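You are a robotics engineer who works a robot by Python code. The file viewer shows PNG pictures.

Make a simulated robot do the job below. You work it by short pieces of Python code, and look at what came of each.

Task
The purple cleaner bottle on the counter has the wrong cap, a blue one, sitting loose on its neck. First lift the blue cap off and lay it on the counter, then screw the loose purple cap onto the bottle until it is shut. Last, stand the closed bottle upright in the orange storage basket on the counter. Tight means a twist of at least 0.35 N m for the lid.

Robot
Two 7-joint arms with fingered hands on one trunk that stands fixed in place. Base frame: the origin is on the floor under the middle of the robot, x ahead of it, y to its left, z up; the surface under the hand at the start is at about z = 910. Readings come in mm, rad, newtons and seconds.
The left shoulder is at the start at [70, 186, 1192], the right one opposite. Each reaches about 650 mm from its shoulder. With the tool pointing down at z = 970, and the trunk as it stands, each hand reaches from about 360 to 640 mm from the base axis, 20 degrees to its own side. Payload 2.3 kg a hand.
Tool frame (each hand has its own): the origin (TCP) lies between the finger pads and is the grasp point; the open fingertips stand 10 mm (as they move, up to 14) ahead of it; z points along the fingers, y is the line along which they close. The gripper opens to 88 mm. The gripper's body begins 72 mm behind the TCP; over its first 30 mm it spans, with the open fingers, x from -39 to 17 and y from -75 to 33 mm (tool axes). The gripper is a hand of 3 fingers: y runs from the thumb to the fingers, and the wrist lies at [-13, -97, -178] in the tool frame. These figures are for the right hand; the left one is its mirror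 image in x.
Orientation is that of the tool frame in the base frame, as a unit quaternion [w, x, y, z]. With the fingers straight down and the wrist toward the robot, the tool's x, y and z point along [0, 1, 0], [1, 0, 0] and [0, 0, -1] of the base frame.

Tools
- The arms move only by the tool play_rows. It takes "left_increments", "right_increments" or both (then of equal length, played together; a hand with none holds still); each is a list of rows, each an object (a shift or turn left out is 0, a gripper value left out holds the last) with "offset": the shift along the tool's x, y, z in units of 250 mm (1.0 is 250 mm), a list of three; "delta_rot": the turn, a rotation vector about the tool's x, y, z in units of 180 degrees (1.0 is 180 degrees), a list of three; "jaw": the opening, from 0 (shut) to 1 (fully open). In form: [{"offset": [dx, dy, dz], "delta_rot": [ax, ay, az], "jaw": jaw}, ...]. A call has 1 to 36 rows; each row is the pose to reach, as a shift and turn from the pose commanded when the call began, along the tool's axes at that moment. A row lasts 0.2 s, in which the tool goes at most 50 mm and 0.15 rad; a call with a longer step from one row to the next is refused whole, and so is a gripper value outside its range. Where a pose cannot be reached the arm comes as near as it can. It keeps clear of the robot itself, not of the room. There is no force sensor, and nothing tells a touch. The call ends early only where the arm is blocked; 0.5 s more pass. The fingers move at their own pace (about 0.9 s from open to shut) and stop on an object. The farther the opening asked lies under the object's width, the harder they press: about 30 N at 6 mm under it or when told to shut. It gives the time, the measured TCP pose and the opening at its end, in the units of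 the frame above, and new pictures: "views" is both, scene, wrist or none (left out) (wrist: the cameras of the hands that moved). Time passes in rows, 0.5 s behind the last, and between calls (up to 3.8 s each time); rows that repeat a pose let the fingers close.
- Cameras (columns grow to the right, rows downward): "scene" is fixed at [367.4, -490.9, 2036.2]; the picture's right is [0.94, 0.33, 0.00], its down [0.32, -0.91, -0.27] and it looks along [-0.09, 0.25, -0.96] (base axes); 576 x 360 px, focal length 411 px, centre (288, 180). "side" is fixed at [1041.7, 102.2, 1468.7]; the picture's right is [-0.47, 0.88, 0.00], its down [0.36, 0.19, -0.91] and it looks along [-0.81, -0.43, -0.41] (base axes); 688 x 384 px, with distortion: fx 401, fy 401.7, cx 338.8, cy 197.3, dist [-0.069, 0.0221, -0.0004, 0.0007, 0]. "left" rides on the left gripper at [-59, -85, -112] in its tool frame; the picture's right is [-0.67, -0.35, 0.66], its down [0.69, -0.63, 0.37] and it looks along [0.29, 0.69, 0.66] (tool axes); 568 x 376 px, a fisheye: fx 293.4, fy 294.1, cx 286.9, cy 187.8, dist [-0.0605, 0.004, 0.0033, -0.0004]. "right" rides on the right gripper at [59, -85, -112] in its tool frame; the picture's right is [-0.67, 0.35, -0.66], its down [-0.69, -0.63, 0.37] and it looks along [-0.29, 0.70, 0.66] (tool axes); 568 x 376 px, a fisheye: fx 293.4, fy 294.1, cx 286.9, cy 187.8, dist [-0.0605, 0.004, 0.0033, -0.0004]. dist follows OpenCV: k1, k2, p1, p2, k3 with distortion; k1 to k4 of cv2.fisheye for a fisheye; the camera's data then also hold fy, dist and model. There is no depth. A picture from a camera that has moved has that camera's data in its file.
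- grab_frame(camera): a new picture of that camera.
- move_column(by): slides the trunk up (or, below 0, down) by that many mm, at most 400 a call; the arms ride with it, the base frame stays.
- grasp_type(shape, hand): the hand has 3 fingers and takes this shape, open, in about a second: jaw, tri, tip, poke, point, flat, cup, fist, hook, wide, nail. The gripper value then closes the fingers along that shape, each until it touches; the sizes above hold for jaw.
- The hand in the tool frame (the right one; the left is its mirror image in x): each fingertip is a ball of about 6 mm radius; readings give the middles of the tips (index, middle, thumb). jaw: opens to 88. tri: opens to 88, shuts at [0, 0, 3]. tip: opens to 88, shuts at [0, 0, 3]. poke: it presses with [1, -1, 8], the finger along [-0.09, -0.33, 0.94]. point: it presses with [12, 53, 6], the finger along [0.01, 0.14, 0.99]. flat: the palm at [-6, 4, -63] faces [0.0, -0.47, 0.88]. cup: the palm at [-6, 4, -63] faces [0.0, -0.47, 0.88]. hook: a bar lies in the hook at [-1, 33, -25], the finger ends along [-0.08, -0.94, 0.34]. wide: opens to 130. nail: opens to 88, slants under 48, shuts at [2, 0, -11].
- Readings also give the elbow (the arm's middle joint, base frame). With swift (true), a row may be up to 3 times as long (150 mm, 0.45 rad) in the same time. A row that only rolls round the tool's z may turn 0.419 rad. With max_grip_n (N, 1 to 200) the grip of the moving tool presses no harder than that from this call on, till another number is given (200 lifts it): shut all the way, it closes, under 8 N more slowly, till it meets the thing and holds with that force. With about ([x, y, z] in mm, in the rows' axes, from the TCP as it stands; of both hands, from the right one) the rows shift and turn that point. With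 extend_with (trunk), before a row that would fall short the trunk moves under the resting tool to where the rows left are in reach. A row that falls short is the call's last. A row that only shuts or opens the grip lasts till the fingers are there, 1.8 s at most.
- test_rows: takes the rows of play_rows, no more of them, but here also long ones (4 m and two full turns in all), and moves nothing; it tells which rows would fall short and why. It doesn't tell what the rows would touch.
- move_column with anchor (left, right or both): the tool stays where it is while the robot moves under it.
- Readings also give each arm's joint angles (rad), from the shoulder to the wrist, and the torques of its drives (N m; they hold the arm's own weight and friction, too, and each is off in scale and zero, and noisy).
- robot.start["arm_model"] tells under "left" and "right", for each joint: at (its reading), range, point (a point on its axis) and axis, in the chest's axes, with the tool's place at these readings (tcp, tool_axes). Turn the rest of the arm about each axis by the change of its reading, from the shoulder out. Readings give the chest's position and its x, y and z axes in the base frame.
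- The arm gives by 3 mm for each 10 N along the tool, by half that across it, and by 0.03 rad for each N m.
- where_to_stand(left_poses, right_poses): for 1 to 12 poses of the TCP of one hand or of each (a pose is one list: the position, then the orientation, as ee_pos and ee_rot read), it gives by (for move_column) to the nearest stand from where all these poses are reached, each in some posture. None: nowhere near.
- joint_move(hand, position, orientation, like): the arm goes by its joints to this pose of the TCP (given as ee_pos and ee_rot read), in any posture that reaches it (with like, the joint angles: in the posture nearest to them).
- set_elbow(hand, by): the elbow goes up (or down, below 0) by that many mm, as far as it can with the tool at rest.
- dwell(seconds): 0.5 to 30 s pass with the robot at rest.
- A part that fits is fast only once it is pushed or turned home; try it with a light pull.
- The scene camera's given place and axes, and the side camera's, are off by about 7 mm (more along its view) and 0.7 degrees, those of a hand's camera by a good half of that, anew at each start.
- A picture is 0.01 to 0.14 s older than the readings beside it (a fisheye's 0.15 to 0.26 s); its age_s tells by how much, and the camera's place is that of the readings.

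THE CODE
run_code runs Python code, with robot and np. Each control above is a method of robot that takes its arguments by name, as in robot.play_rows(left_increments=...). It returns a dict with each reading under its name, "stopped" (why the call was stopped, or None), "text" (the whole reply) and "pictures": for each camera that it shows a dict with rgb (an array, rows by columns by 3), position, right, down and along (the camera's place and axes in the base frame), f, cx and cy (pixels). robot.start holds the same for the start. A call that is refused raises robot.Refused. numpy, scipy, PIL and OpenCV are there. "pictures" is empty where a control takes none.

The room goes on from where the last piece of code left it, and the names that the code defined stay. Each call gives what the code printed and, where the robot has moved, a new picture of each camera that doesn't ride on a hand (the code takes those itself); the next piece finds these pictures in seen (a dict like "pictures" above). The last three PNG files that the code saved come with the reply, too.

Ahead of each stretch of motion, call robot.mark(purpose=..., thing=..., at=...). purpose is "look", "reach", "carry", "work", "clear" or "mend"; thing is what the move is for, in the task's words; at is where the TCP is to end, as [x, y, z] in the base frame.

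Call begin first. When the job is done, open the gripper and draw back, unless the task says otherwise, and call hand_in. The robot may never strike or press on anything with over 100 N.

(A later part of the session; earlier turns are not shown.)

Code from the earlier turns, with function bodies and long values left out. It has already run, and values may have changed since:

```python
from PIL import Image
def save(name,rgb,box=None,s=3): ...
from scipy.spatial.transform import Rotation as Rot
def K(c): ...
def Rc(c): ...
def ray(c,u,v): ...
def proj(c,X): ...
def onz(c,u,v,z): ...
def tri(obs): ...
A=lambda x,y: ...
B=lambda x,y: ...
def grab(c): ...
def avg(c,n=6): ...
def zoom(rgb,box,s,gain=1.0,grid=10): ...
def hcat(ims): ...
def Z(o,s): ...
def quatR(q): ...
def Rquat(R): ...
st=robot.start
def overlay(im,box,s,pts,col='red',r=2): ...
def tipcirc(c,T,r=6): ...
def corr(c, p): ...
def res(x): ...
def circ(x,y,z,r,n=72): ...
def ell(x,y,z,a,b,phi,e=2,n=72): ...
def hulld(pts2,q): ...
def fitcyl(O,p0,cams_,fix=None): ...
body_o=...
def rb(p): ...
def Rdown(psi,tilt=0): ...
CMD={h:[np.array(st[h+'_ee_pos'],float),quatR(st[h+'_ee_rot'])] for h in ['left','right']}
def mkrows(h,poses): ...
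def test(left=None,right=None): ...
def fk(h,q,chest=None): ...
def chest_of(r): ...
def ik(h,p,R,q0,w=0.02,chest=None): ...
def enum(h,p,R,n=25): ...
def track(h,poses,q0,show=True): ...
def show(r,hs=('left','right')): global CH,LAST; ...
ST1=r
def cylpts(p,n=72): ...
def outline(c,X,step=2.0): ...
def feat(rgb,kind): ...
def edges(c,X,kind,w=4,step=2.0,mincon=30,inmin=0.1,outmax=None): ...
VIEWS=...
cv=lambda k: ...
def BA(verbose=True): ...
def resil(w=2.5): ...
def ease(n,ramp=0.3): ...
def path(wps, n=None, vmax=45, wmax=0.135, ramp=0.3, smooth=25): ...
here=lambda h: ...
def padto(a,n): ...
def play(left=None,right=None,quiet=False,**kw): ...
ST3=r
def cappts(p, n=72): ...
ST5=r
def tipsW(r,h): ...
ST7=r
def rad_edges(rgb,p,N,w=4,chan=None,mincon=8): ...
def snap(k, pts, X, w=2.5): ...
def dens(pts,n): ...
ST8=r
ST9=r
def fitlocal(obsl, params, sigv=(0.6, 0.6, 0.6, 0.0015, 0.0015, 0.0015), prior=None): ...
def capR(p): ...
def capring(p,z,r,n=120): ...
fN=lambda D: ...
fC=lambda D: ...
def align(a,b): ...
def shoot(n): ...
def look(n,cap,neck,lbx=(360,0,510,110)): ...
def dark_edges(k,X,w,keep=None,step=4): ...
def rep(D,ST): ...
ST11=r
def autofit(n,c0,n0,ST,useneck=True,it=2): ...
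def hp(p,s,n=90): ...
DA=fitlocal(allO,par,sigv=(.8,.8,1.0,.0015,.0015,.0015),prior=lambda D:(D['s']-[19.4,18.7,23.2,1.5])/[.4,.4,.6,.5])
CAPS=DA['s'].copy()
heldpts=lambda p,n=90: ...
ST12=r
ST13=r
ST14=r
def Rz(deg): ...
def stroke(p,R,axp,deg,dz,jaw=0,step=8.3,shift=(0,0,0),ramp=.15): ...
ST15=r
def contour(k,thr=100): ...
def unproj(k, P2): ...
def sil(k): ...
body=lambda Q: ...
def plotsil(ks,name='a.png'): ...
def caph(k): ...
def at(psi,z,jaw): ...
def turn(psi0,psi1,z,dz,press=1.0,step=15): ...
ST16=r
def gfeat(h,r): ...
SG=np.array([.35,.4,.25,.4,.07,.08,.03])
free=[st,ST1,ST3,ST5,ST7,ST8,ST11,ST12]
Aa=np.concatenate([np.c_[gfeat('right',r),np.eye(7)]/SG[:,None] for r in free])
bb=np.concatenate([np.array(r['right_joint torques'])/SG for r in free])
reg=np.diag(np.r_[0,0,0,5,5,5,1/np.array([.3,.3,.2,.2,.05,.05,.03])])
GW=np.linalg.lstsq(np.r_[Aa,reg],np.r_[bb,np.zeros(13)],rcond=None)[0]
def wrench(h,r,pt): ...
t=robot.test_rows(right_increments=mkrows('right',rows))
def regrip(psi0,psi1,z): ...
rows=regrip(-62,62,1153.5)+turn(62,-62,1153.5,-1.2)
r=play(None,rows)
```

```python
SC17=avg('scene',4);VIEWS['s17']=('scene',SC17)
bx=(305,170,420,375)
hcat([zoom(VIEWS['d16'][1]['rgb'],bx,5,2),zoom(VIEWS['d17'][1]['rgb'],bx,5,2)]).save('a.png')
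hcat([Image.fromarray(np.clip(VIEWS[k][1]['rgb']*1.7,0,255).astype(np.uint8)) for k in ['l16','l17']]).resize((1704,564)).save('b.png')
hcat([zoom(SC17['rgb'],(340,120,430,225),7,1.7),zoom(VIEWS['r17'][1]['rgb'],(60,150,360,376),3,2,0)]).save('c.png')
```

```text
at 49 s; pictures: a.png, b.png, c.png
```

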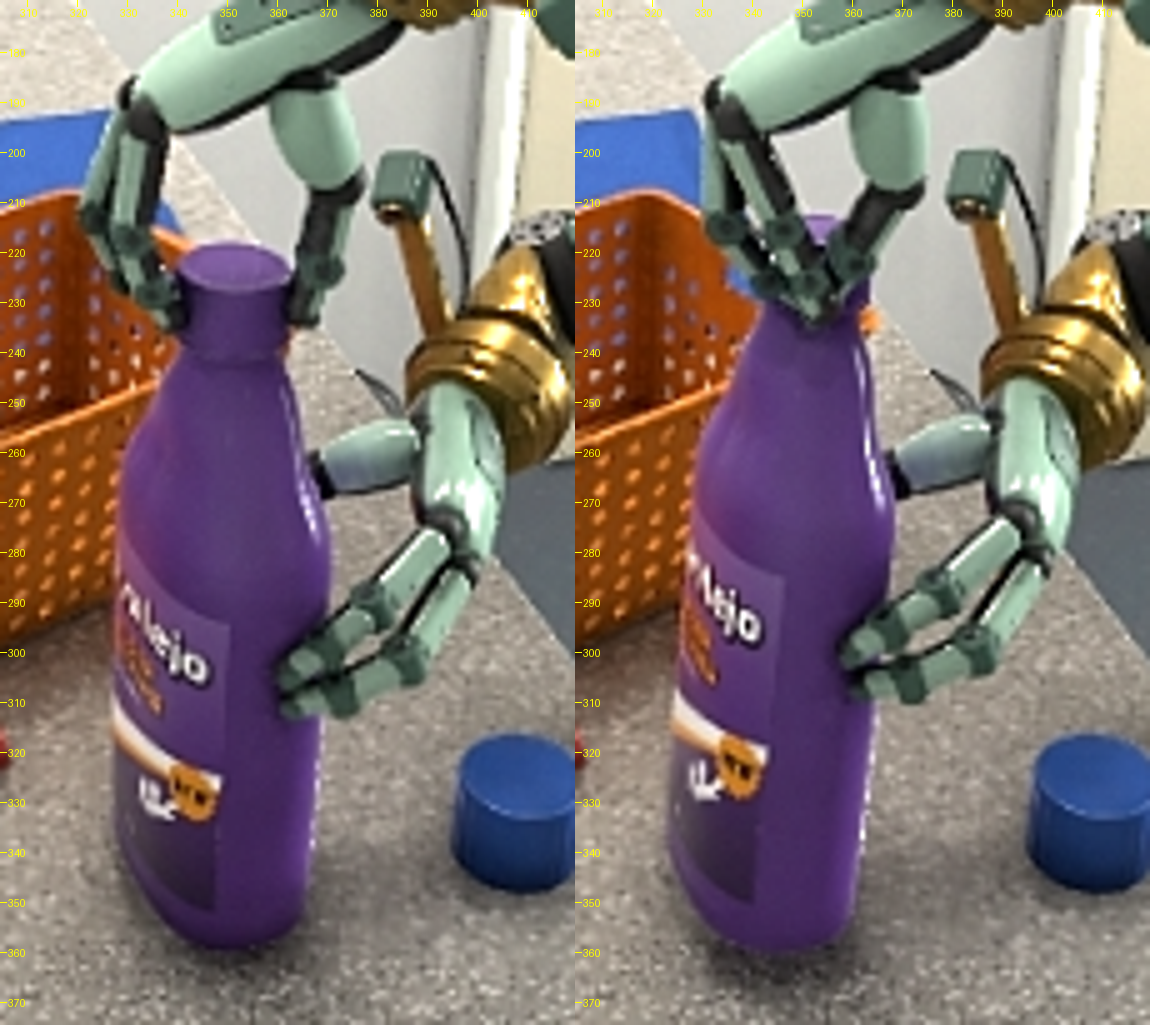

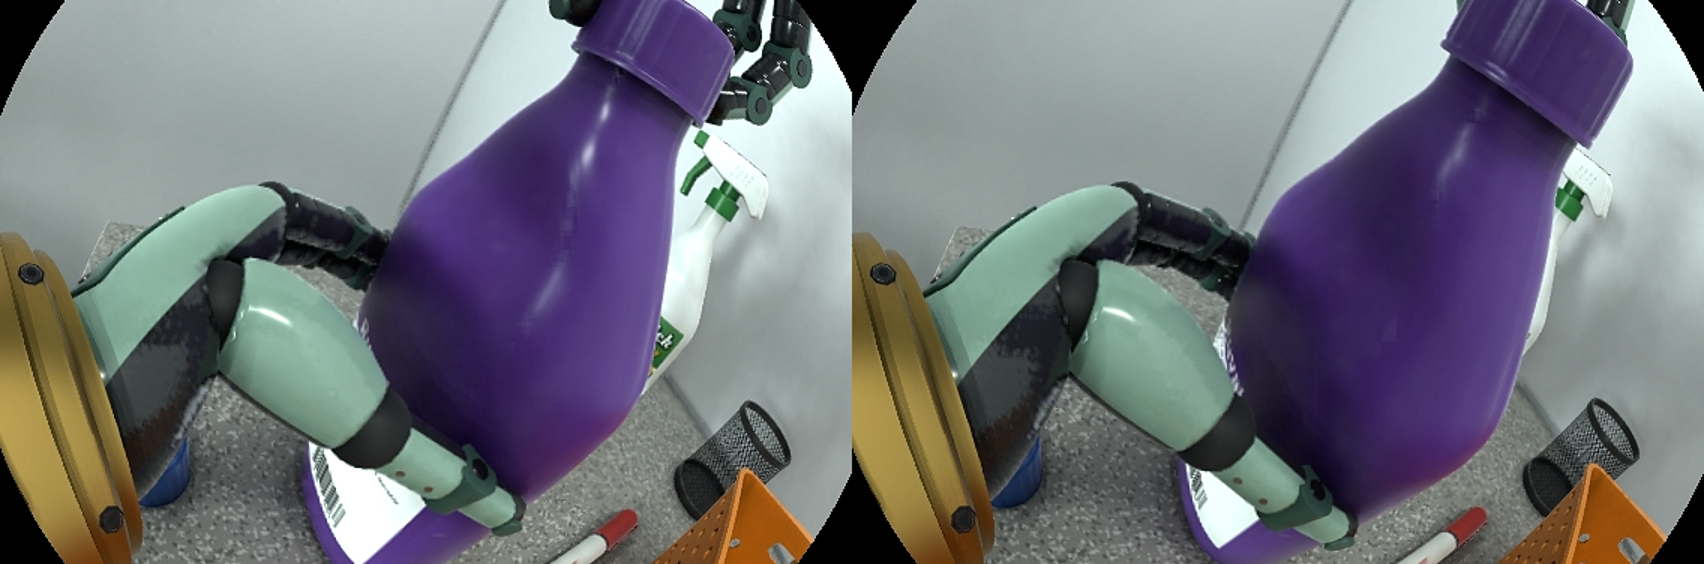

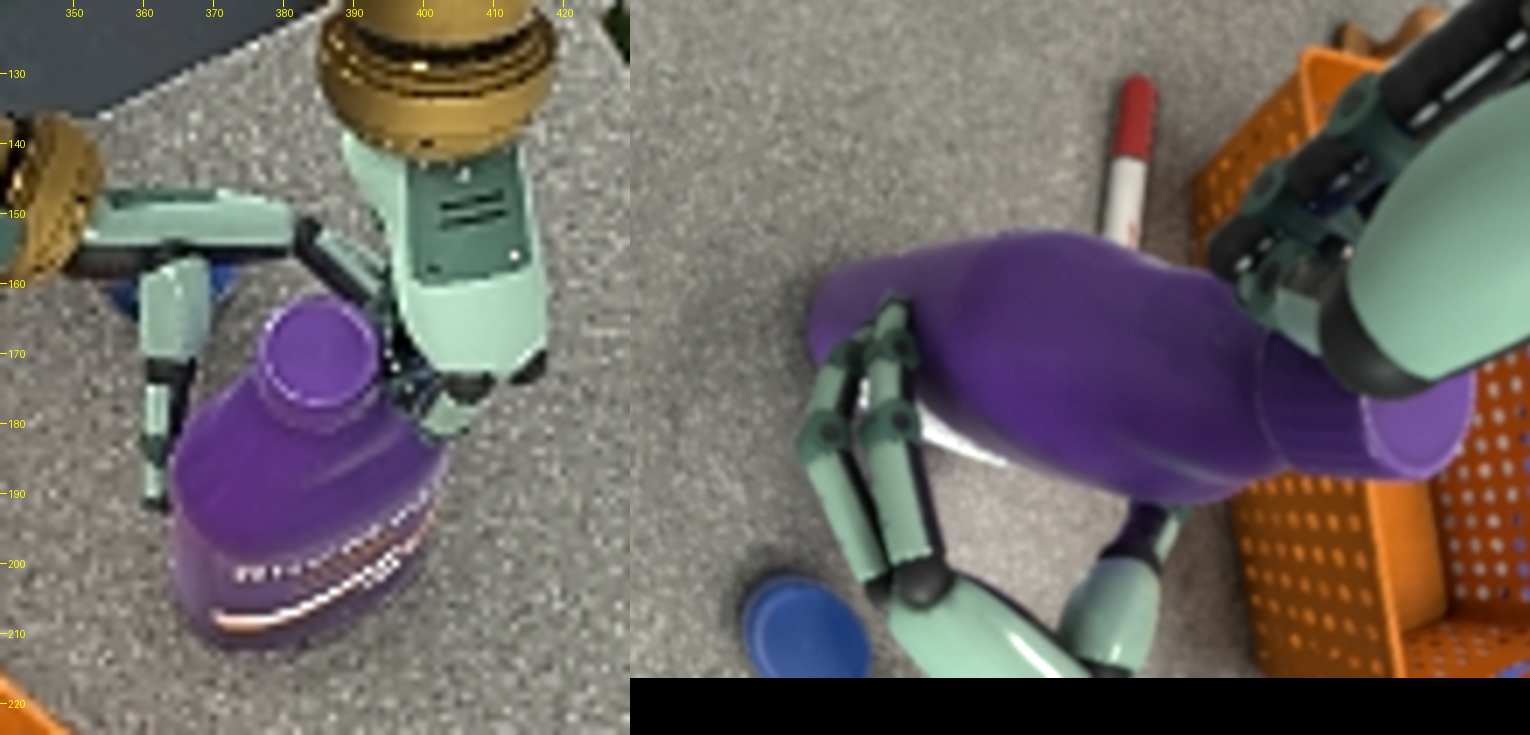

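```python
p,R,_=here('right')
robot.mark(purpose='mend',thing='purple cleaner bottle',at=p.tolist())
r=play(None,[(p,R,j) for j in [.15,.3,.45,.6,.8]]);show(r,('left',));ST18=r;shoot(18)
SC18=avg('scene',4);VIEWS['s18']=('scene',SC18)
print('right exerts',wrench('right',r,[510,-149,1151])[0].round(2),'left',wrench('left',r,[510,-149,1035])[0].round(2))
bx=(305,170,420,375)
hcat([zoom(VIEWS['d16'][1]['rgb'],bx,5,2),zoom(VIEWS['d18'][1]['rgb'],bx,5,2)]).save('a.png')
hcat([Image.fromarray(np.clip(VIEWS[k][1]['rgb']*1.7,0,255).astype(np.uint8)) for k in ['l16','l18']]).resize((1704,564)).save('b.png')
hcat([zoom(SC18['rgb'],(340,120,430,225),7,1.7),zoom(VIEWS['r18'][1]['rgb'],(60,150,360,376),3,2,0)]).save('c.png')
```

```text
["right joints allow a turn about the tool's z of: [0.175, -2.094]"]
t 52.7 stopped None chest [6.6, -2.3, 1192.0]
right [ 515.7 -150.7 1150.4] dp [ 0.8  0.3 -0.9] drot [0. 0. 0.] w 71.4 q [2.234, -0.04, 0.682, 0.812, -1.147, -1.552, 1.607] tq [5.27, 0.13, 0.9, -2.68, -0.19, 0.01, -0.01] elb [257.6, -161.2, 1318.2] tips [[4.4, 40.9, 3.1], [-8.6, 40.9, 2.2], [-0.2, -42.5, 3.6]]
t 52.7 stopped None chest [6.6, -2.3, 1192.0]
left [ 510.4 -138.8 1034.1] dp [-2.8 -1.8 -0.9] drot [-0.001  0.002  0.   ] w 0.3 q [1.466, -0.284, 1.182, 1.232, 0.246, 1.388, 0.122] tq [5.57, -0.2, 2.52, -0.15, -0.58, 0.21, -0.03] elb [283.9, 100.7, 1162.9] tips [[-4.9, -2.2, 2.1], [8.8, 0.2, 1.7], [1.2, -0.1, 1.0]]
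right exerts [-0.03  0.03 -1.92 -0.05  0.02  0.01] left [-3.61  4.79  1.58 -0.18  0.03 -0.65]
at 53 s; pictures: scene, side, a.png, b.png, c.png
```

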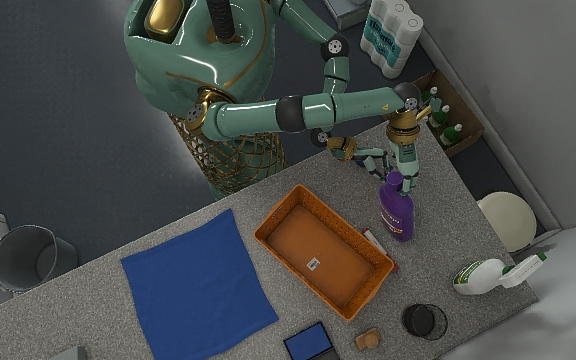

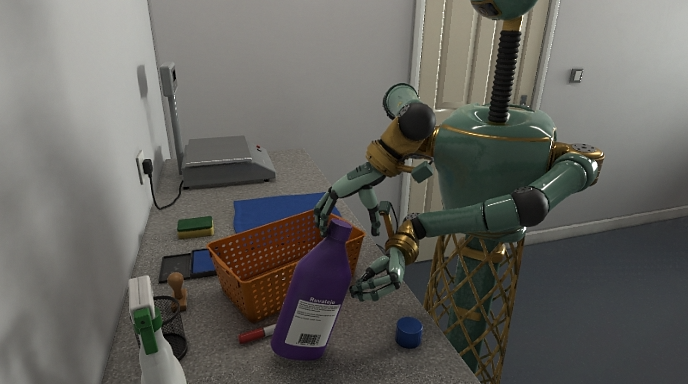

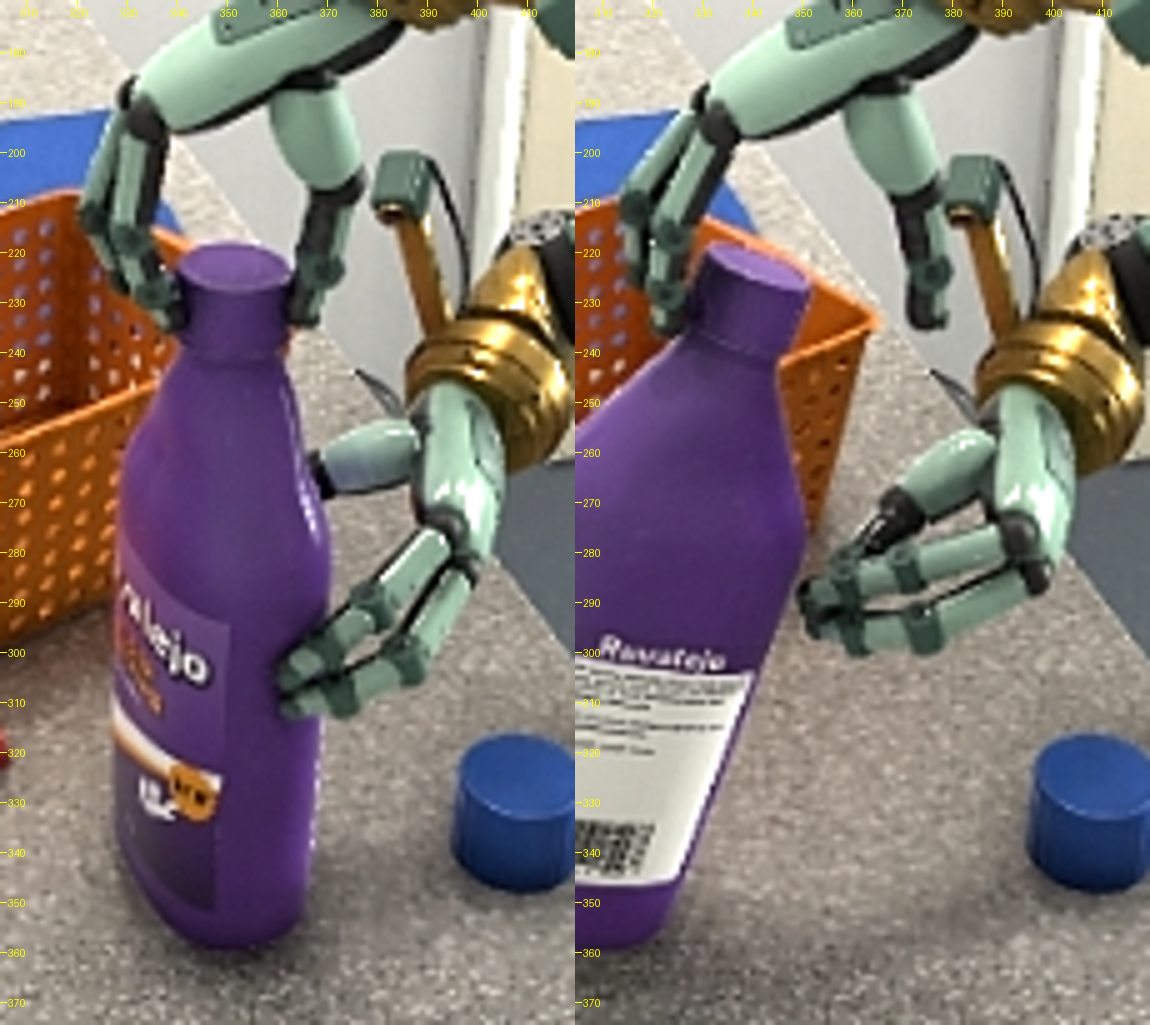

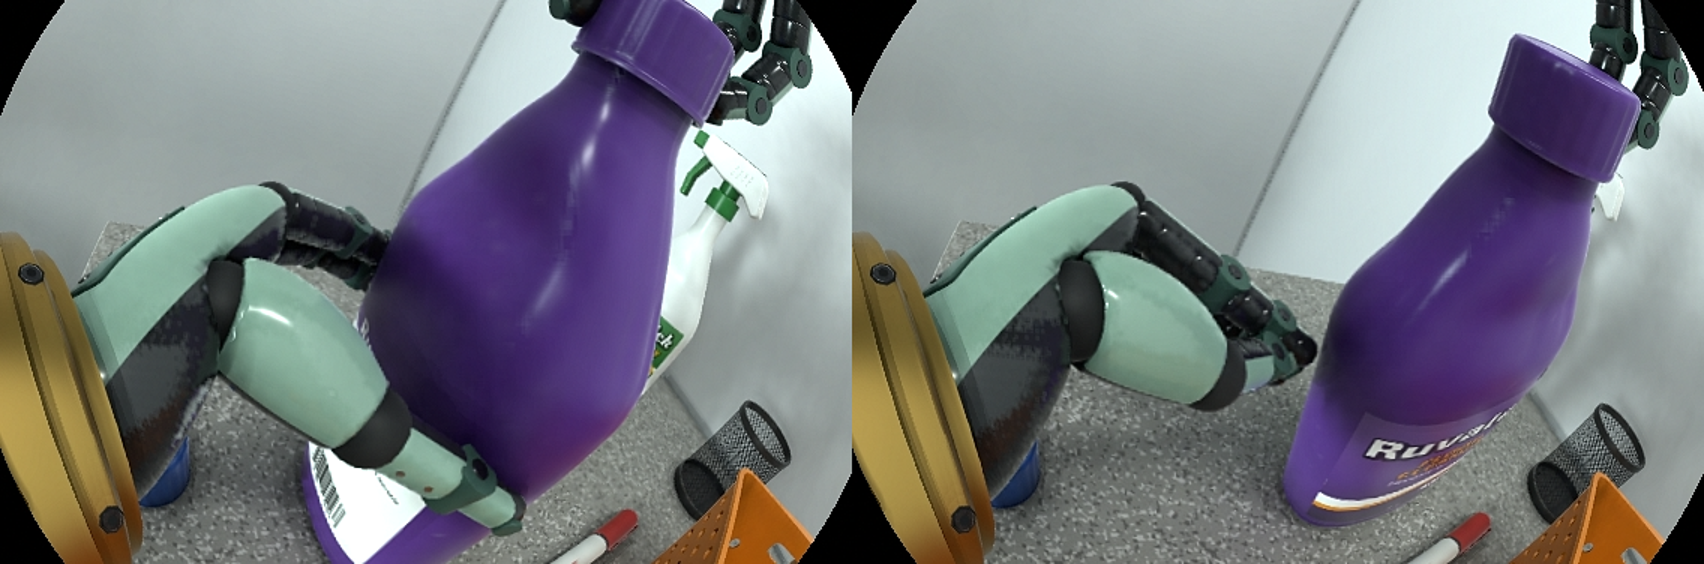

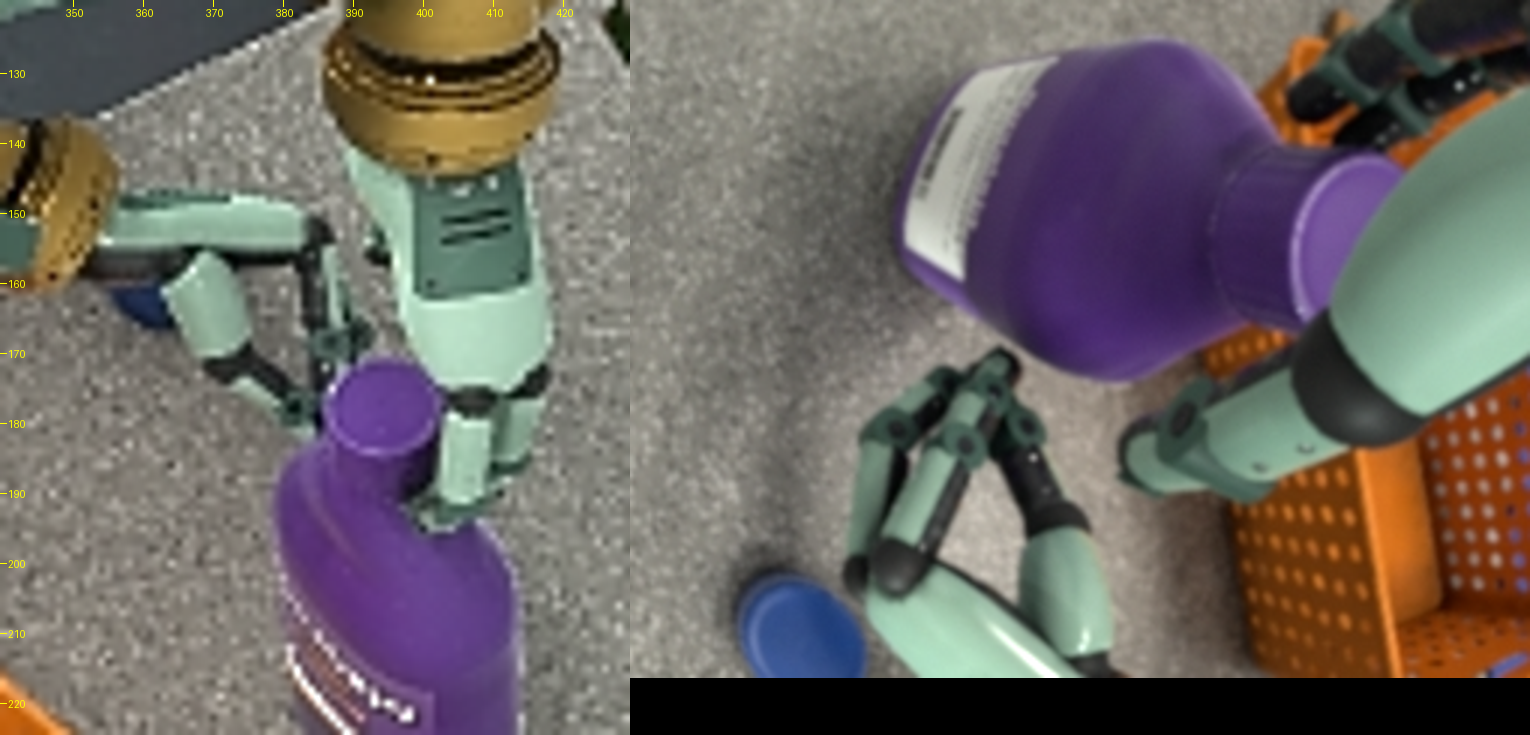

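```python
shoot(19);VIEWS['s19']=('scene',avg('scene',4))
for c in 'rlds':print(c,np.abs(VIEWS[c+'19'][1]['rgb']-VIEWS[c+'18'][1]['rgb']).mean(),VIEWS[c+'19'][1]['age_s'],VIEWS[c+'19'][1]['position'])
print(seen.keys(),[seen[k]['age_s'] for k in seen])
hcat([zoom(VIEWS['d19'][1]['rgb'],(255,190,395,375),6,2),zoom(VIEWS['s19'][1]['rgb'],(355,150,430,255),8,1.7)]).save('a.png')
zoom(VIEWS['l19'][1]['rgb'],(260,0,568,376),3,1.7,20).save('b.png')
zoom(VIEWS['r19'][1]['rgb'],(130,140,360,340),6,2).save('c.png')
```

```text
r 3.4713990391819 0.24 [ 529.2  -47.8 1262.7]
l 2.498448191364499 0.225 [ 391.  -144.4 1129.1]
d 0.45773875312903745 0.065 [1041.7  102.2 1468.7]
s 0.4230790252057613 0.06 [ 367.4 -490.9 2036.2]
dict_keys(['scene', 'side']) [0.06, 0.065]
at 53 s; pictures: a.png, b.png, c.png
```

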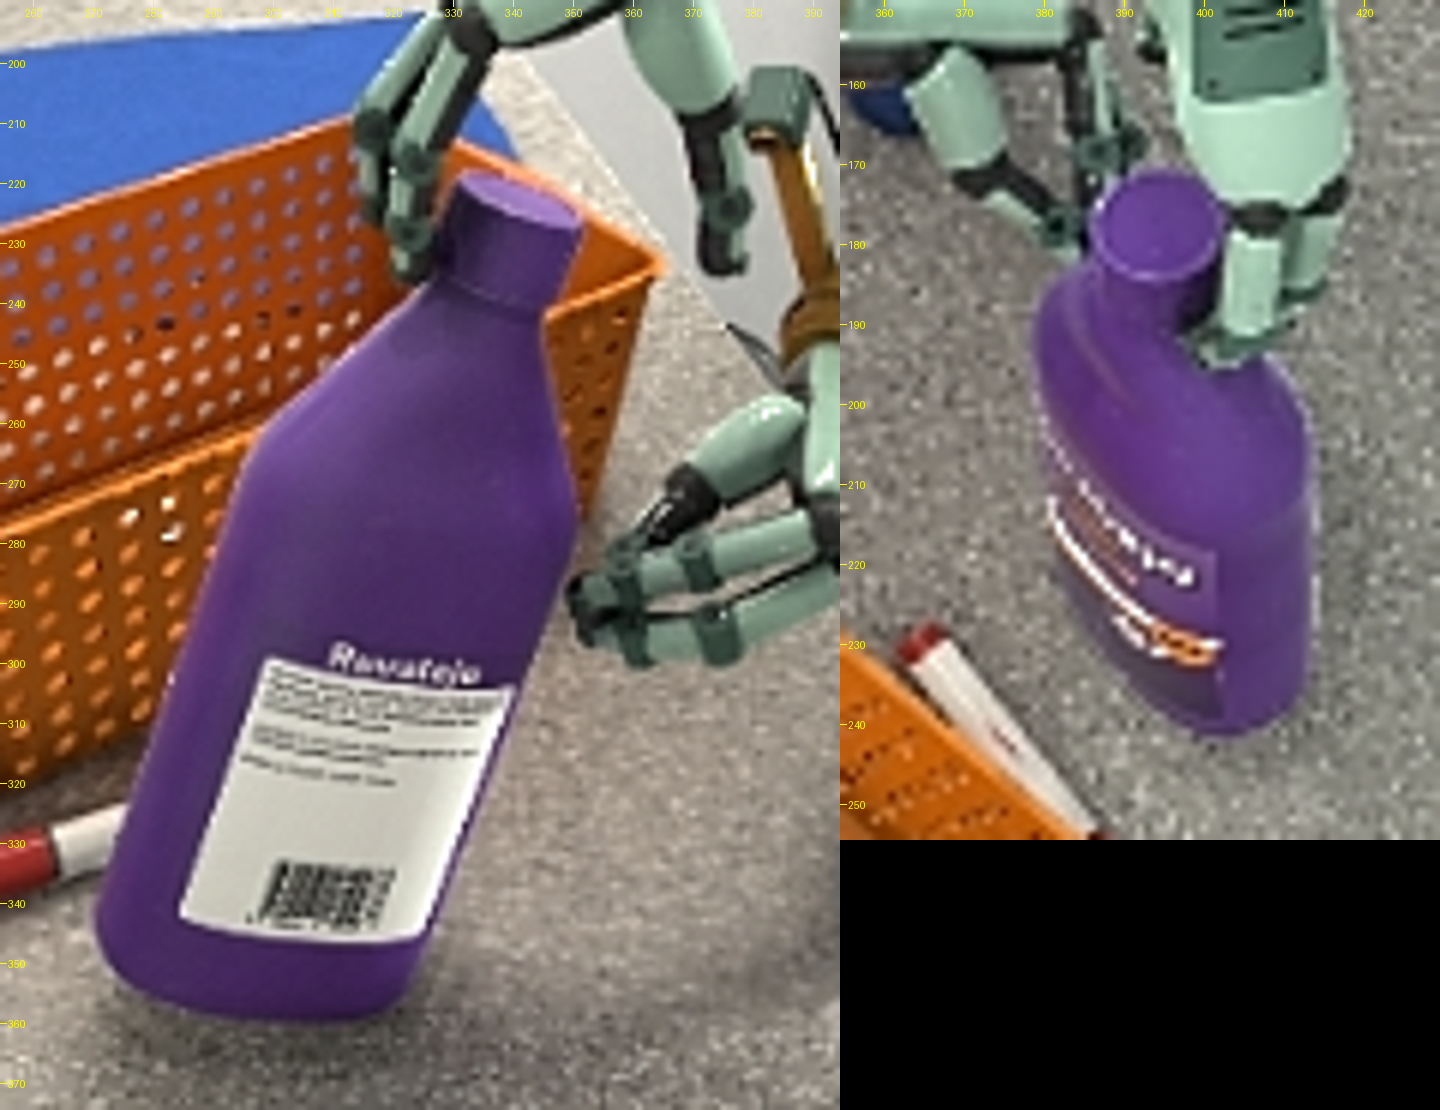

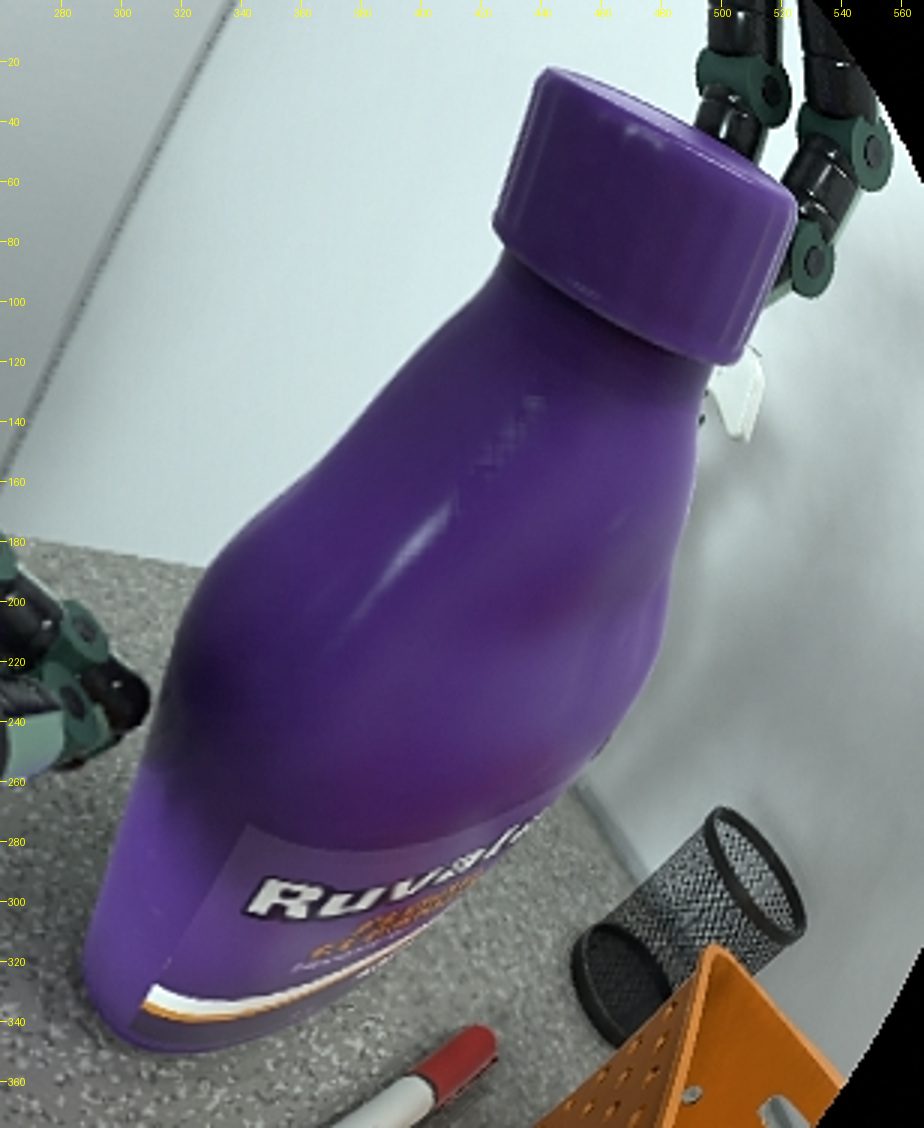

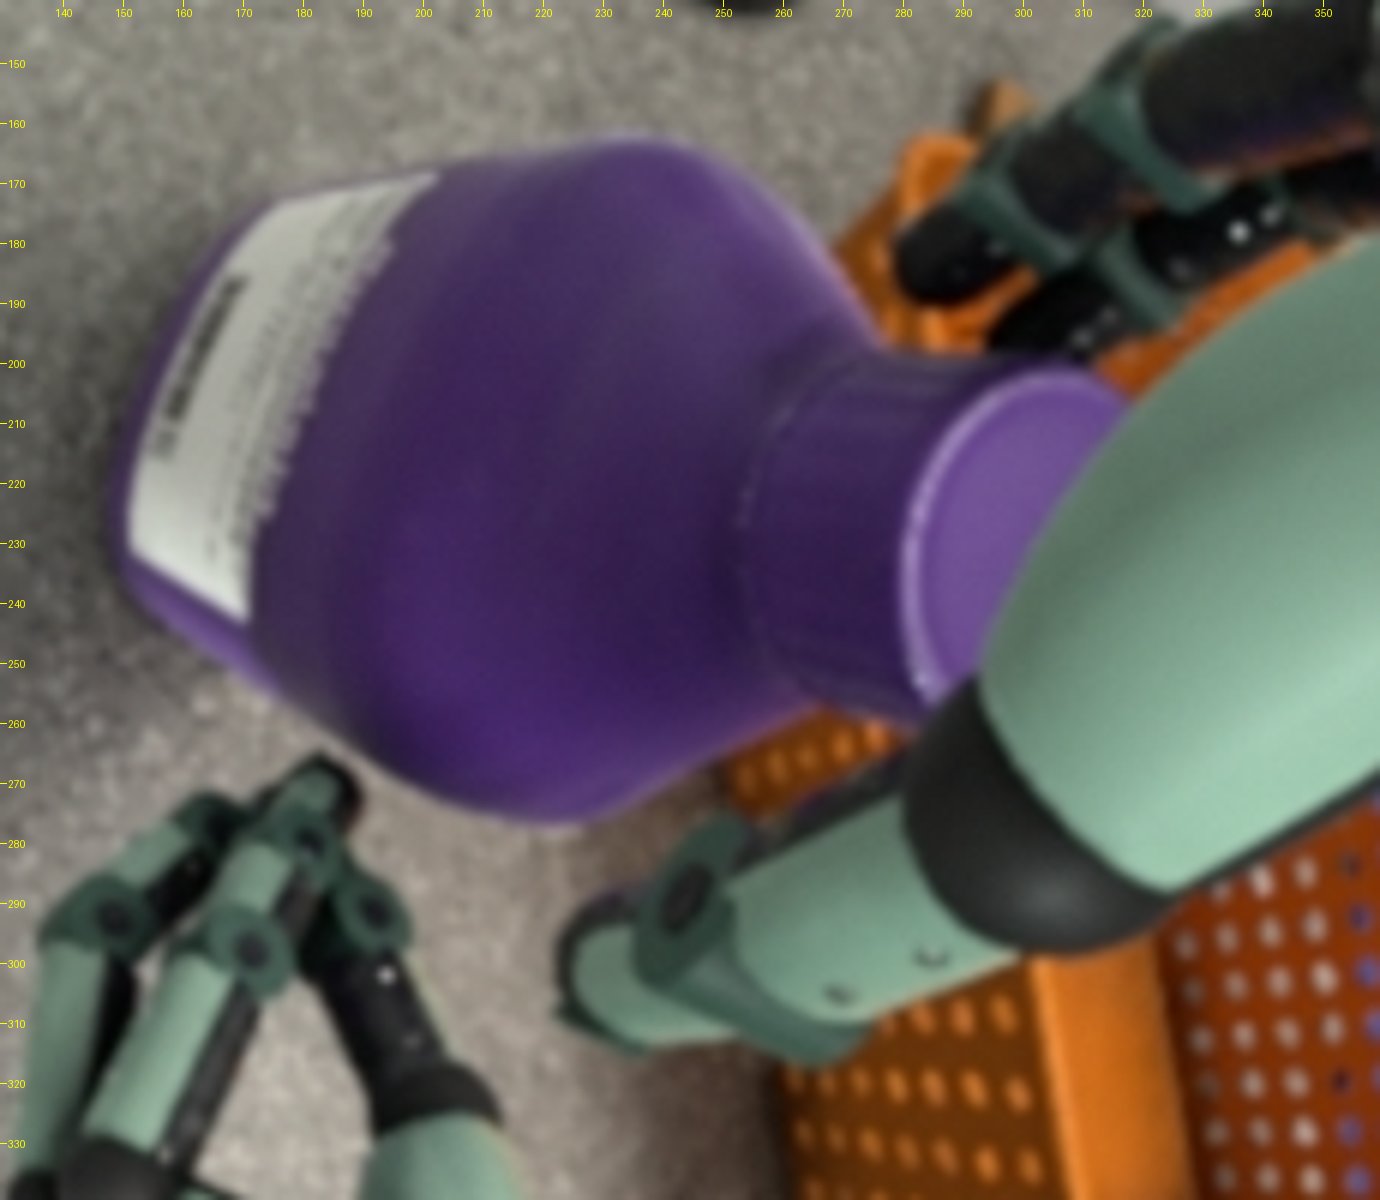

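```python
def botR(p): return Rot.from_rotvec([p[3]/100,p[4]/100,0]).as_matrix()@Rot.from_rotvec([0,0,p[5]/100]).as_matrix()
def bodyloc(s,n=90):
    a,b,e,top,f=s
    return np.r_[ell(0,0,0,a-f,b-f,0,e,n),ell(0,0,f*.3,a-f*.3,b-f*.3,0,e,n),ell(0,0,f,a,b,0,e,n),ell(0,0,top,a,b,0,e,n)]
def bodypts(p,s): return bodyloc(s)@botR(p).T+p[:3]
def bcap(p,h): return hp(np.array([0,0,h,0,0.]),CAPS)@botR(p).T+p[:3]
d6=Z((255,190),6);s8=Z((355-840/8,150),8);l3=Z((260,0),3);r6=Z((130,140),6)
bo={'d19':[d6(*p) for p in [(235,485),(200,595),(160,715),(120,835),(95,915),(110,965),(160,1003),(250,1020),(340,1020),(395,1005),(425,950),(475,820),(520,700),(556,600)]],
's19':[s8(*p) for p in [(1036,380),(1042,470),(1055,560),(1095,640),(1160,710),(1220,736),(1280,720),(1310,670),(1316,570),(1315,490)]],
'l19':[l3(*p) for p in [(165,675),(130,790),(95,910),(84,965),(100,1020),(150,1050),(230,1045),(330,1000),(440,910),(520,838),(590,770)]],
'r19':[r6(*p) for p in [(520,155),(420,172),(300,195),(240,232),(170,330),(120,450),(112,530),(140,600),(230,668),(330,735)]]}
co={'d19':[d6(*p) for p in [(460,178),(490,171),(540,186),(578,212),(582,230),(565,280),(548,318),(445,222)]],
's19':[s8(*p) for p in [(1090,225),(1110,187),(1155,170),(1200,185)]],
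'l19':[l3(*p) for p in [(548,68),(620,90),(700,130),(775,178),(797,210),(778,280),(745,352),(495,215),(512,140),(530,92)]],
'r19':[r6(*p) for p in [(900,352),(980,358),(1060,367),(1110,388),(850,710),(910,724)]]}
P0=np.array([540,-215,925,-28,-12,210.]);S0=np.array([48.5,30,2.76,160,7])
def mk(keys,tag):
    return [(k,(lambda t:lambda D:bodypts(D[t],D['s']))(tag),np.array(bo[k])) for k in keys]+[(k,(lambda t:lambda D:bcap(D[t],D['h'][0]))(tag),np.array(co[k])) for k in keys]
# the upright views of the start fix the shape
O0=[({'left':'l0','right':'r0','side':'d0','scene':'s0'}[c],lambda D:bodypts(np.r_[D['u'][:3],0,0,D['u'][3]],D['s']),np.array(body_o[c])) for c in body_o]
pri=lambda D:np.r_[(D['s']-S0)/[1,1,.3,10,3],(D['u'][2]-911)/.5,(D['h'][0]-238.7)/1]
DB=fitlocal(O0+mk(list(bo),'p'),{'p':P0,'u':np.array([509,-140.5,911,83.]),'s':S0,'h':np.array([238.7])},prior=pri)
DB2=fitlocal(O0+mk(['d19','s19'],'pf')+mk(['l19','r19'],'ph'),{'pf':DB['p'],'ph':DB['p'],'u':DB['u'],'s':DB['s'],'h':DB['h']},prior=pri)
for nm,p in [('all',DB['p']),('fixed',DB2['pf']),('hand',DB2['ph'])]:
    Rb=botR(p);X=bodypts(p,DB['s']);lo=X[X[:,2].argmin()]
    print(nm,'axis',Rb[:,2],'tilt',np.degrees(np.arccos(Rb[2,2])).round(1),'long',Rb[:,0],'lowest',lo.round(1),'cap',(p[:3]+Rb[:,2]*DB['h'][0]).round(1),'com100',(p[:3]+Rb[:,2]*100).round(1))
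    print('  right tips in bottle',[(Rb.T@(t-p[:3])).round(1).tolist() for t in tipsW(ST18,'right')])
    print('  left tips in bottle',[(Rb.T@(t-p[:3])).round(1).tolist() for t in tipsW(ST18,'left')])
ims=[]
for k,bx,s in [('d19',(255,190,395,375),4),('s19',(355,150,430,255),6),('l19',(260,0,568,376),2)]:
    im=zoom(VIEWS[k][1]['rgb'],bx,s,1.8,0);overlay(im,bx,s,proj(cv(k),np.r_[bodypts(DB['p'],DB['s']),bcap(DB['p'],DB['h'][0])])[::2],'lime',0);ims.append(im)
hcat(ims).save('a.png')
```

```text
p [ 585.449 -214.194  924.352  -18.972  -32.63   237.477] +- [0.382 0.351 0.668 0.165 0.174 0.91 ]
u [ 508.376 -140.58   911.034   81.799] +- [0.381 0.312 0.463 1.147]
s [ 49.559  30.928   2.586 146.141   9.341] +- [0.287 0.341 0.08  2.087 0.877]
h [238.739] +- [0.67]
[('l0', 11, 0.04, 0.3), ('r0', 10, -0.19, 0.45), ('d0', 11, 0.15, 0.29), ('s0', 9, -0.01, 0.37), ('d19', 14, 0.02, 0.3), ('s19', 10, 0.28, 0.38), ('l19', 11, -0.29, 1.03), ('r19', 10, 0.05, 0.23), ('d19', 8, 0.28, 0.59), ('s19', 4, -0.23, 0.21), ('l19', 10, 0.6, 0.99), ('r19', 6, -0.34, 0.37)] {'l0': array([-0.068,  0.116,  0.056, -0.   , -0.   ,  0.   ]), 'l19': array([ 0.829,  1.259,  0.124, -0.002, -0.001,  0.003]), 'r0': array([ 0.061,  0.391,  0.024, -0.001,  0.   , -0.001]), 'r19': array([ 1.091,  2.84 , -1.305, -0.001,  0.001,  0.   ])}
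pf [ 584.392 -213.931  923.68   -18.669  -32.1    241.436] +- [0.49  0.409 0.7   0.23  0.307 1.664]
ph [ 588.218 -214.268  923.908  -19.308  -32.781  235.772] +- [1.081 0.875 1.002 0.2   0.194 1.055]
u [ 508.419 -140.623  911.258   81.918] +- [0.382 0.32  0.504 1.105]
s [ 49.792  30.544   2.607 147.047   8.643] +- [0.302 0.343 0.079 2.544 0.935]
h [239.281] +- [0.724]
[('l0', 11, 0.0, 0.34), ('r0', 10, -0.14, 0.43), ('d0', 11, 0.16, 0.35), ('s0', 9, 0.01, 0.34), ('d19', 14, 0.08, 0.19), ('s19', 10, 0.15, 0.25), ('d19', 8, 0.24, 0.61), ('s19', 4, -0.19, 0.2), ('l19', 11, -0.31, 1.06), ('r19', 10, 0.05, 0.23), ('l19', 10, 0.65, 0.96), ('r19', 6, -0.27, 0.25)] {'l0': array([-0.037,  0.129, -0.001, -0.   ,  0.   , -0.   ]), 'l19': array([ 0.929,  0.433,  2.205, -0.001, -0.001,  0.001]), 'r0': array([ 0.053,  0.443,  0.048, -0.001,  0.   , -0.001]), 'r19': array([ 0.292,  1.239, -1.901, -0.   ,  0.001,  0.001])}
all axis [-0.319  0.185  0.93 ] tilt 21.6 long [-0.661  0.659 -0.358] lowest [ 555.  -192.8  909.6] cap [ 509.4 -170.  1146.3] com100 [ 553.6 -195.7 1017.3]
  right tips in bottle [[-29.5, -9.3, 227.6], [-26.3, 2.9, 230.9], [46.3, -32.0, 254.1]]
  left tips in bottle [[55.1, -11.8, 142.4], [64.5, -12.9, 132.2], [60.1, -13.3, 138.4]]
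fixed axis [-0.314  0.182  0.932] tilt 21.3 long [-0.689  0.631 -0.356] lowest [ 553.8 -192.3  909.1] cap [ 509.5 -170.4 1146.1] com100 [ 553.  -195.7 1016.9]
  right tips in bottle [[-29.7, -8.4, 228.0], [-25.9, 3.6, 231.3], [45.4, -34.0, 254.1]]
  left tips in bottle [[54.3, -14.3, 142.3], [63.6, -15.9, 132.1], [59.2, -16.1, 138.3]]
hand axis [-0.32   0.188  0.929] tilt 21.8 long [-0.649  0.671 -0.36 ] lowest [ 558.2 -192.3  909.1] cap [ 511.8 -169.3 1145.6] com100 [ 556.2 -195.4 1016.8]
  right tips in bottle [[-28.5, -7.7, 228.8], [-25.5, 4.5, 232.2], [47.7, -29.0, 255.6]]
  left tips in bottle [[56.5, -8.9, 143.9], [66.0, -9.9, 133.7], [61.5, -10.3, 139.9]]
at 53 s; pictures: a.png
```

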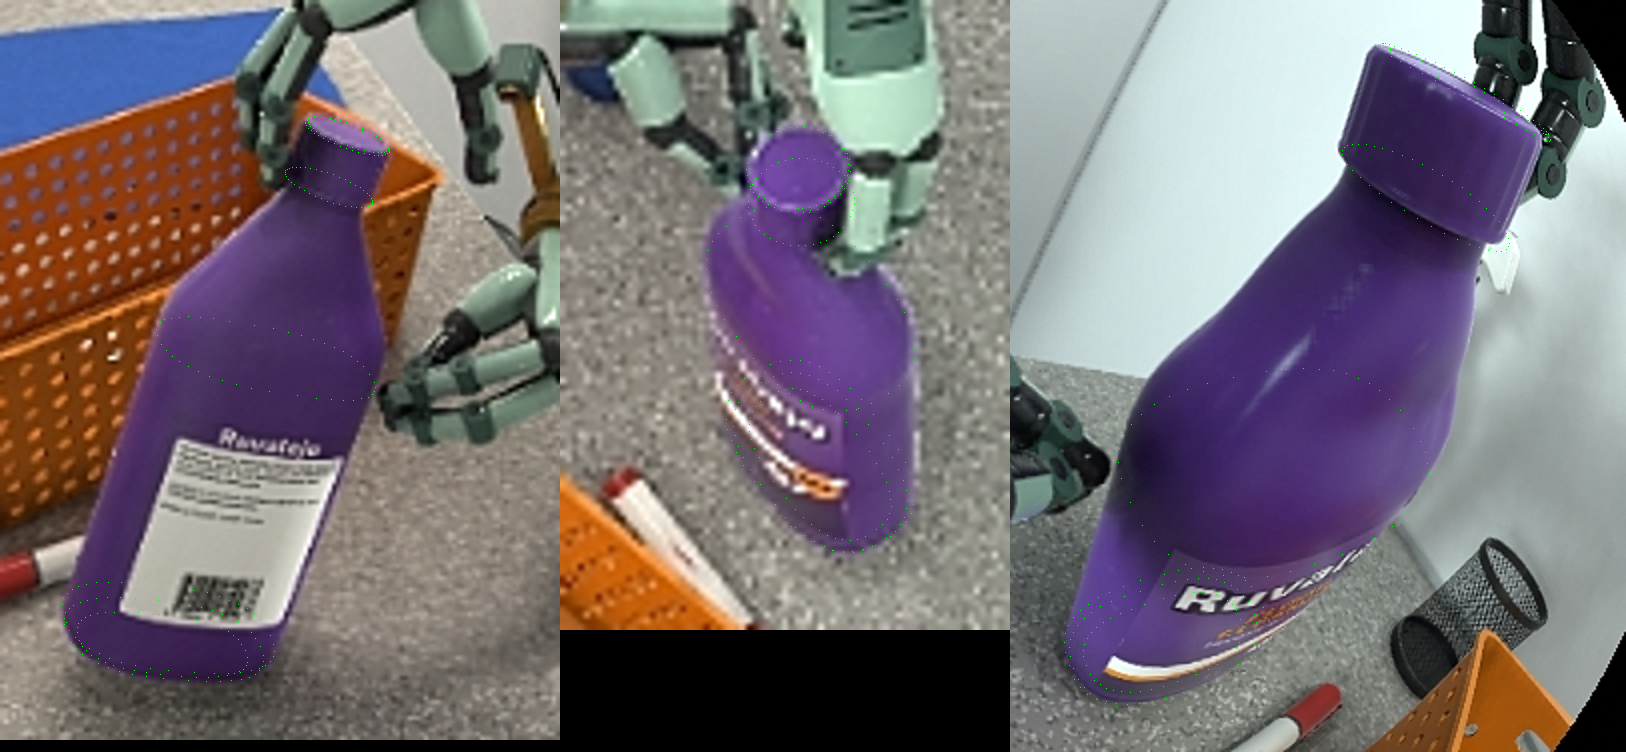

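```python
pb=DB['p'];Rb=botR(pb);ob=pb[:3]
Rmeas=quatR(ST18['right_ee_rot']);pmeas=np.array(ST18['right_ee_pos']);tt=np.array(ST18['right_fingertips'])
off=pmeas-CMD['right'][0]
a=np.radians(168);yb=Rb@np.array([np.cos(a),np.sin(a),0]);zb=-Rb[:,2];RT=np.stack([np.cross(yb,zb),yb,zb],1)
Rc0=CMD['right'][1];rv=Rot.from_matrix(Rc0.T@RT).as_rotvec();print('turn',np.degrees(np.linalg.norm(rv)))
m0=Rb.T@(pmeas+Rmeas@tt[1]-ob);a0=np.arctan2(m0[1],m0[0]);r0=np.hypot(*m0[:2]);rowsA=[]
for s in ease(6,.35):
    Rs=Rc0@Rot.from_rotvec(rv*s).as_matrix();an=a0+(np.radians(153)-a0)*s
    m=np.array([r0*np.cos(an),r0*np.sin(an),m0[2]+(238.5-m0[2])*s])+1.0*s*np.array([-1,.2,0])
    p=ob+Rb@m-Rs@tt[1];rowsA.append((p-off,Rs,.8))
    T=(p+tt@Rs.T-ob)@Rb
    print((p-off).round(1),[(round(np.hypot(*t[:2]),1),round(np.degrees(np.arctan2(t[1],t[0]))),round(t[2])) for t in T],'cap in tool',(Rs.T@(ob+Rb[:,2]*238.7-p)).round(1))
print(robot.test_rows(right_increments=mkrows('right',rowsA))['text'])
```

```text
turn 22.450317486707267
[ 513.8 -151.5 1150.8] [(np.float64(30.8), -164, 228), (np.float64(26.5), 172, 232), (np.float64(56.2), -33, 253)] cap in tool [-13.6  13.9   3.9]
[ 511.1 -152.8 1149.6] [(np.float64(30.1), -167, 230), (np.float64(26.7), 168, 233), (np.float64(56.1), -28, 250)] cap in tool [-11.   13.7   3.2]
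[ 508.2 -154.2 1148.1] [(np.float64(29.4), -171, 233), (np.float64(27.0), 164, 235), (np.float64(56.2), -23, 246)] cap in tool [-8.1 13.6  2.6]
[ 505.4 -155.7 1146.5] [(np.float64(28.5), -174, 235), (np.float64(27.2), 159, 236), (np.float64(56.5), -19, 242)] cap in tool [-5.2 13.8  2.2]
[ 503.1 -157.  1145.1] [(np.float64(27.6), -178, 237), (np.float64(27.4), 155, 238), (np.float64(56.7), -15, 239)] cap in tool [-2.7 14.1  2. ]
[ 502.2 -157.5 1144.5] [(np.float64(27.3), -179, 238), (np.float64(27.4), 154, 238), (np.float64(56.8), -14, 237)] cap in tool [-1.8 14.3  2. ]
every row is in reach
right fingertips at the last pose, as now bent (base frame): [[528.0, -188.0, 1156.0], [517.0, -196.0, 1154.0], [482.0, -125.0, 1128.0]]
at 53 s; pictures: scene, side
```

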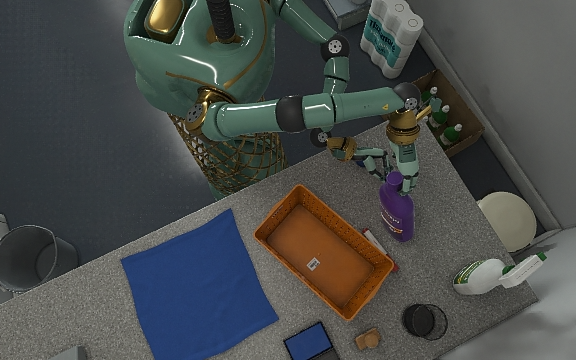

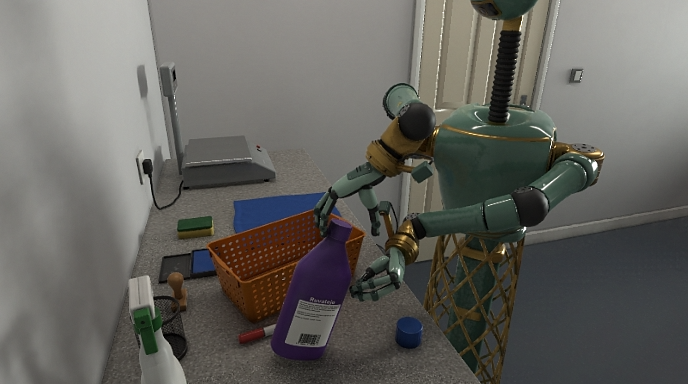

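```python
def tips_at(w):
    # finger tips of the right hand by opening (from readings)
    W=[32,63.1,71.4,87.5];I=[[5.0,21.5,3.6],[5.2,35.8,4.0],[4.4,40.9,3.1],[5.3,49.7,2.2]];M=[[-8.8,21.8,3.1],[-8.6,37.0,2.8],[-8.6,40.9,2.2],[-9.1,48.7,3.0]];T=[[-.3,-22.5,2.3],[-.2,-37.1,2.7],[-.2,-42.5,3.6],[-.8,-50.3,1.3]]
    return np.array([[np.interp(w,W,[x[i] for x in A_]) for i in range(3)] for A_ in(I,M,T)])
a=np.radians(195);yb=Rb@np.array([np.cos(a),np.sin(a),0]);RT=np.stack([np.cross(yb,zb),yb,zb],1)
rv=Rot.from_matrix(Rc0.T@RT).as_rotvec();rvw=Rc0@rv;print('turn',np.degrees(np.linalg.norm(rv)))
mw=pmeas+Rmeas@tt[1];nrm=Rb@np.array([np.cos(a0),np.sin(a0),0])
roll=np.cross(rvw,6*nrm);print('roll in bottle',Rb.T@roll)
bias=Rb@np.array([-2,-1.5,0]);rowsA=[]
ss=list(ease(7,.25));ws=[71.4,71.4,68,63,57,51,45]
for s,w in zip(ss+[1],ws+[38]):
    Rs=Rc0@Rot.from_rotvec(rv*s).as_matrix();tw=tips_at(w)
    p=mw+(roll+bias)*s-Rs@tw[1];rowsA.append([p-off,Rs,w])
    T=(p+tw@Rs.T-ob-bias*s)@Rb
    print((p-off).round(1),[(int(round(np.hypot(*t[:2]))),round(np.degrees(np.arctan2(t[1],t[0]))),round(t[2])) for t in T],'cap in tool',(Rs.T@(ob+bias*s+Rb[:,2]*238.7-p)).round(1),'thumb base',(p+Rs@[0,-52,-42]).round(0),'ring',(p+Rs@[-12,-64,-134]).round(0))
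# the opening is asked one row after the arm's shift, so the fingers do not push the cap
jaws=[.8,.8,.8,.765,.71,.64,.57,.5]
rowsA=[(p,R,j) for (p,R,w),j in zip(rowsA,jaws)]
rowsA.append((rowsA[-1][0],RT,0.0))
print([round(float(Rot.from_matrix(x[1].T@y[1]).magnitude()),3) for x,y in zip([here('right')]+rowsA,rowsA)])
print(robot.test_rows(right_increments=mkrows('right',rowsA))['text'])
```

```text
turn 39.342518171595366
roll in bottle [-0.369 -3.401  1.846]
[ 513.5 -151.3 1150.5] [(31, -162, 228), (26, 174, 231), (56, -31, 253)] cap in tool [-13.7  13.9   3.5] thumb base [ 487. -105. 1190.] ring [ 469.  -99. 1282.]
[ 510.6 -152.3 1148.5] [(30, -159, 229), (26, 176, 231), (56, -23, 250)] cap in tool [-11.7  13.6   2.2] thumb base [ 478. -107. 1185.] ring [ 455.  -99. 1275.]
[ 508.8 -155.1 1146.9] [(29, -156, 230), (27, 177, 232), (53, -15, 246)] cap in tool [-9.5 11.9  1. ] thumb base [ 471. -112. 1179.] ring [ 443. -102. 1268.]
[ 508.  -158.5 1145.6] [(28, -153, 230), (27, 178, 232), (47, -7, 242)] cap in tool [-7.3  9.8 -0. ] thumb base [ 464. -118. 1174.] ring [ 431. -107. 1261.]
[ 508.3 -162.3 1144.5] [(27, -151, 231), (27, 179, 232), (42, 0, 238)] cap in tool [-5.2  7.2 -1.3] thumb base [ 459. -125. 1169.] ring [ 421. -113. 1254.]
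[ 509.3 -165.8 1143.9] [(27, -149, 232), (27, -179, 233), (37, 8, 235)] cap in tool [-3.2  4.9 -2.5] thumb base [ 456. -133. 1165.] ring [ 413. -120. 1247.]
[ 511.2 -168.  1144.4] [(26, -149, 232), (27, -179, 233), (31, 11, 233)] cap in tool [-2.3  2.2 -2.9] thumb base [ 456. -137. 1163.] ring [ 411. -125. 1245.]
[ 514.  -169.5 1145.7] [(26, -149, 232), (27, -179, 233), (24, 10, 233)] cap in tool [-2.4 -1.2 -2.9] thumb base [ 459. -138. 1165.] ring [ 414. -126. 1246.]
[0.05, 0.113, 0.12, 0.12, 0.12, 0.113, 0.05, 0.0, 0.0]
every row is in reach
right fingertips at the last pose, as now bent (base frame): [[551.0, -184.0, 1158.0], [544.0, -196.0, 1158.0], [481.0, -151.0, 1127.0]]
at 53 s; pictures: scene, side
```

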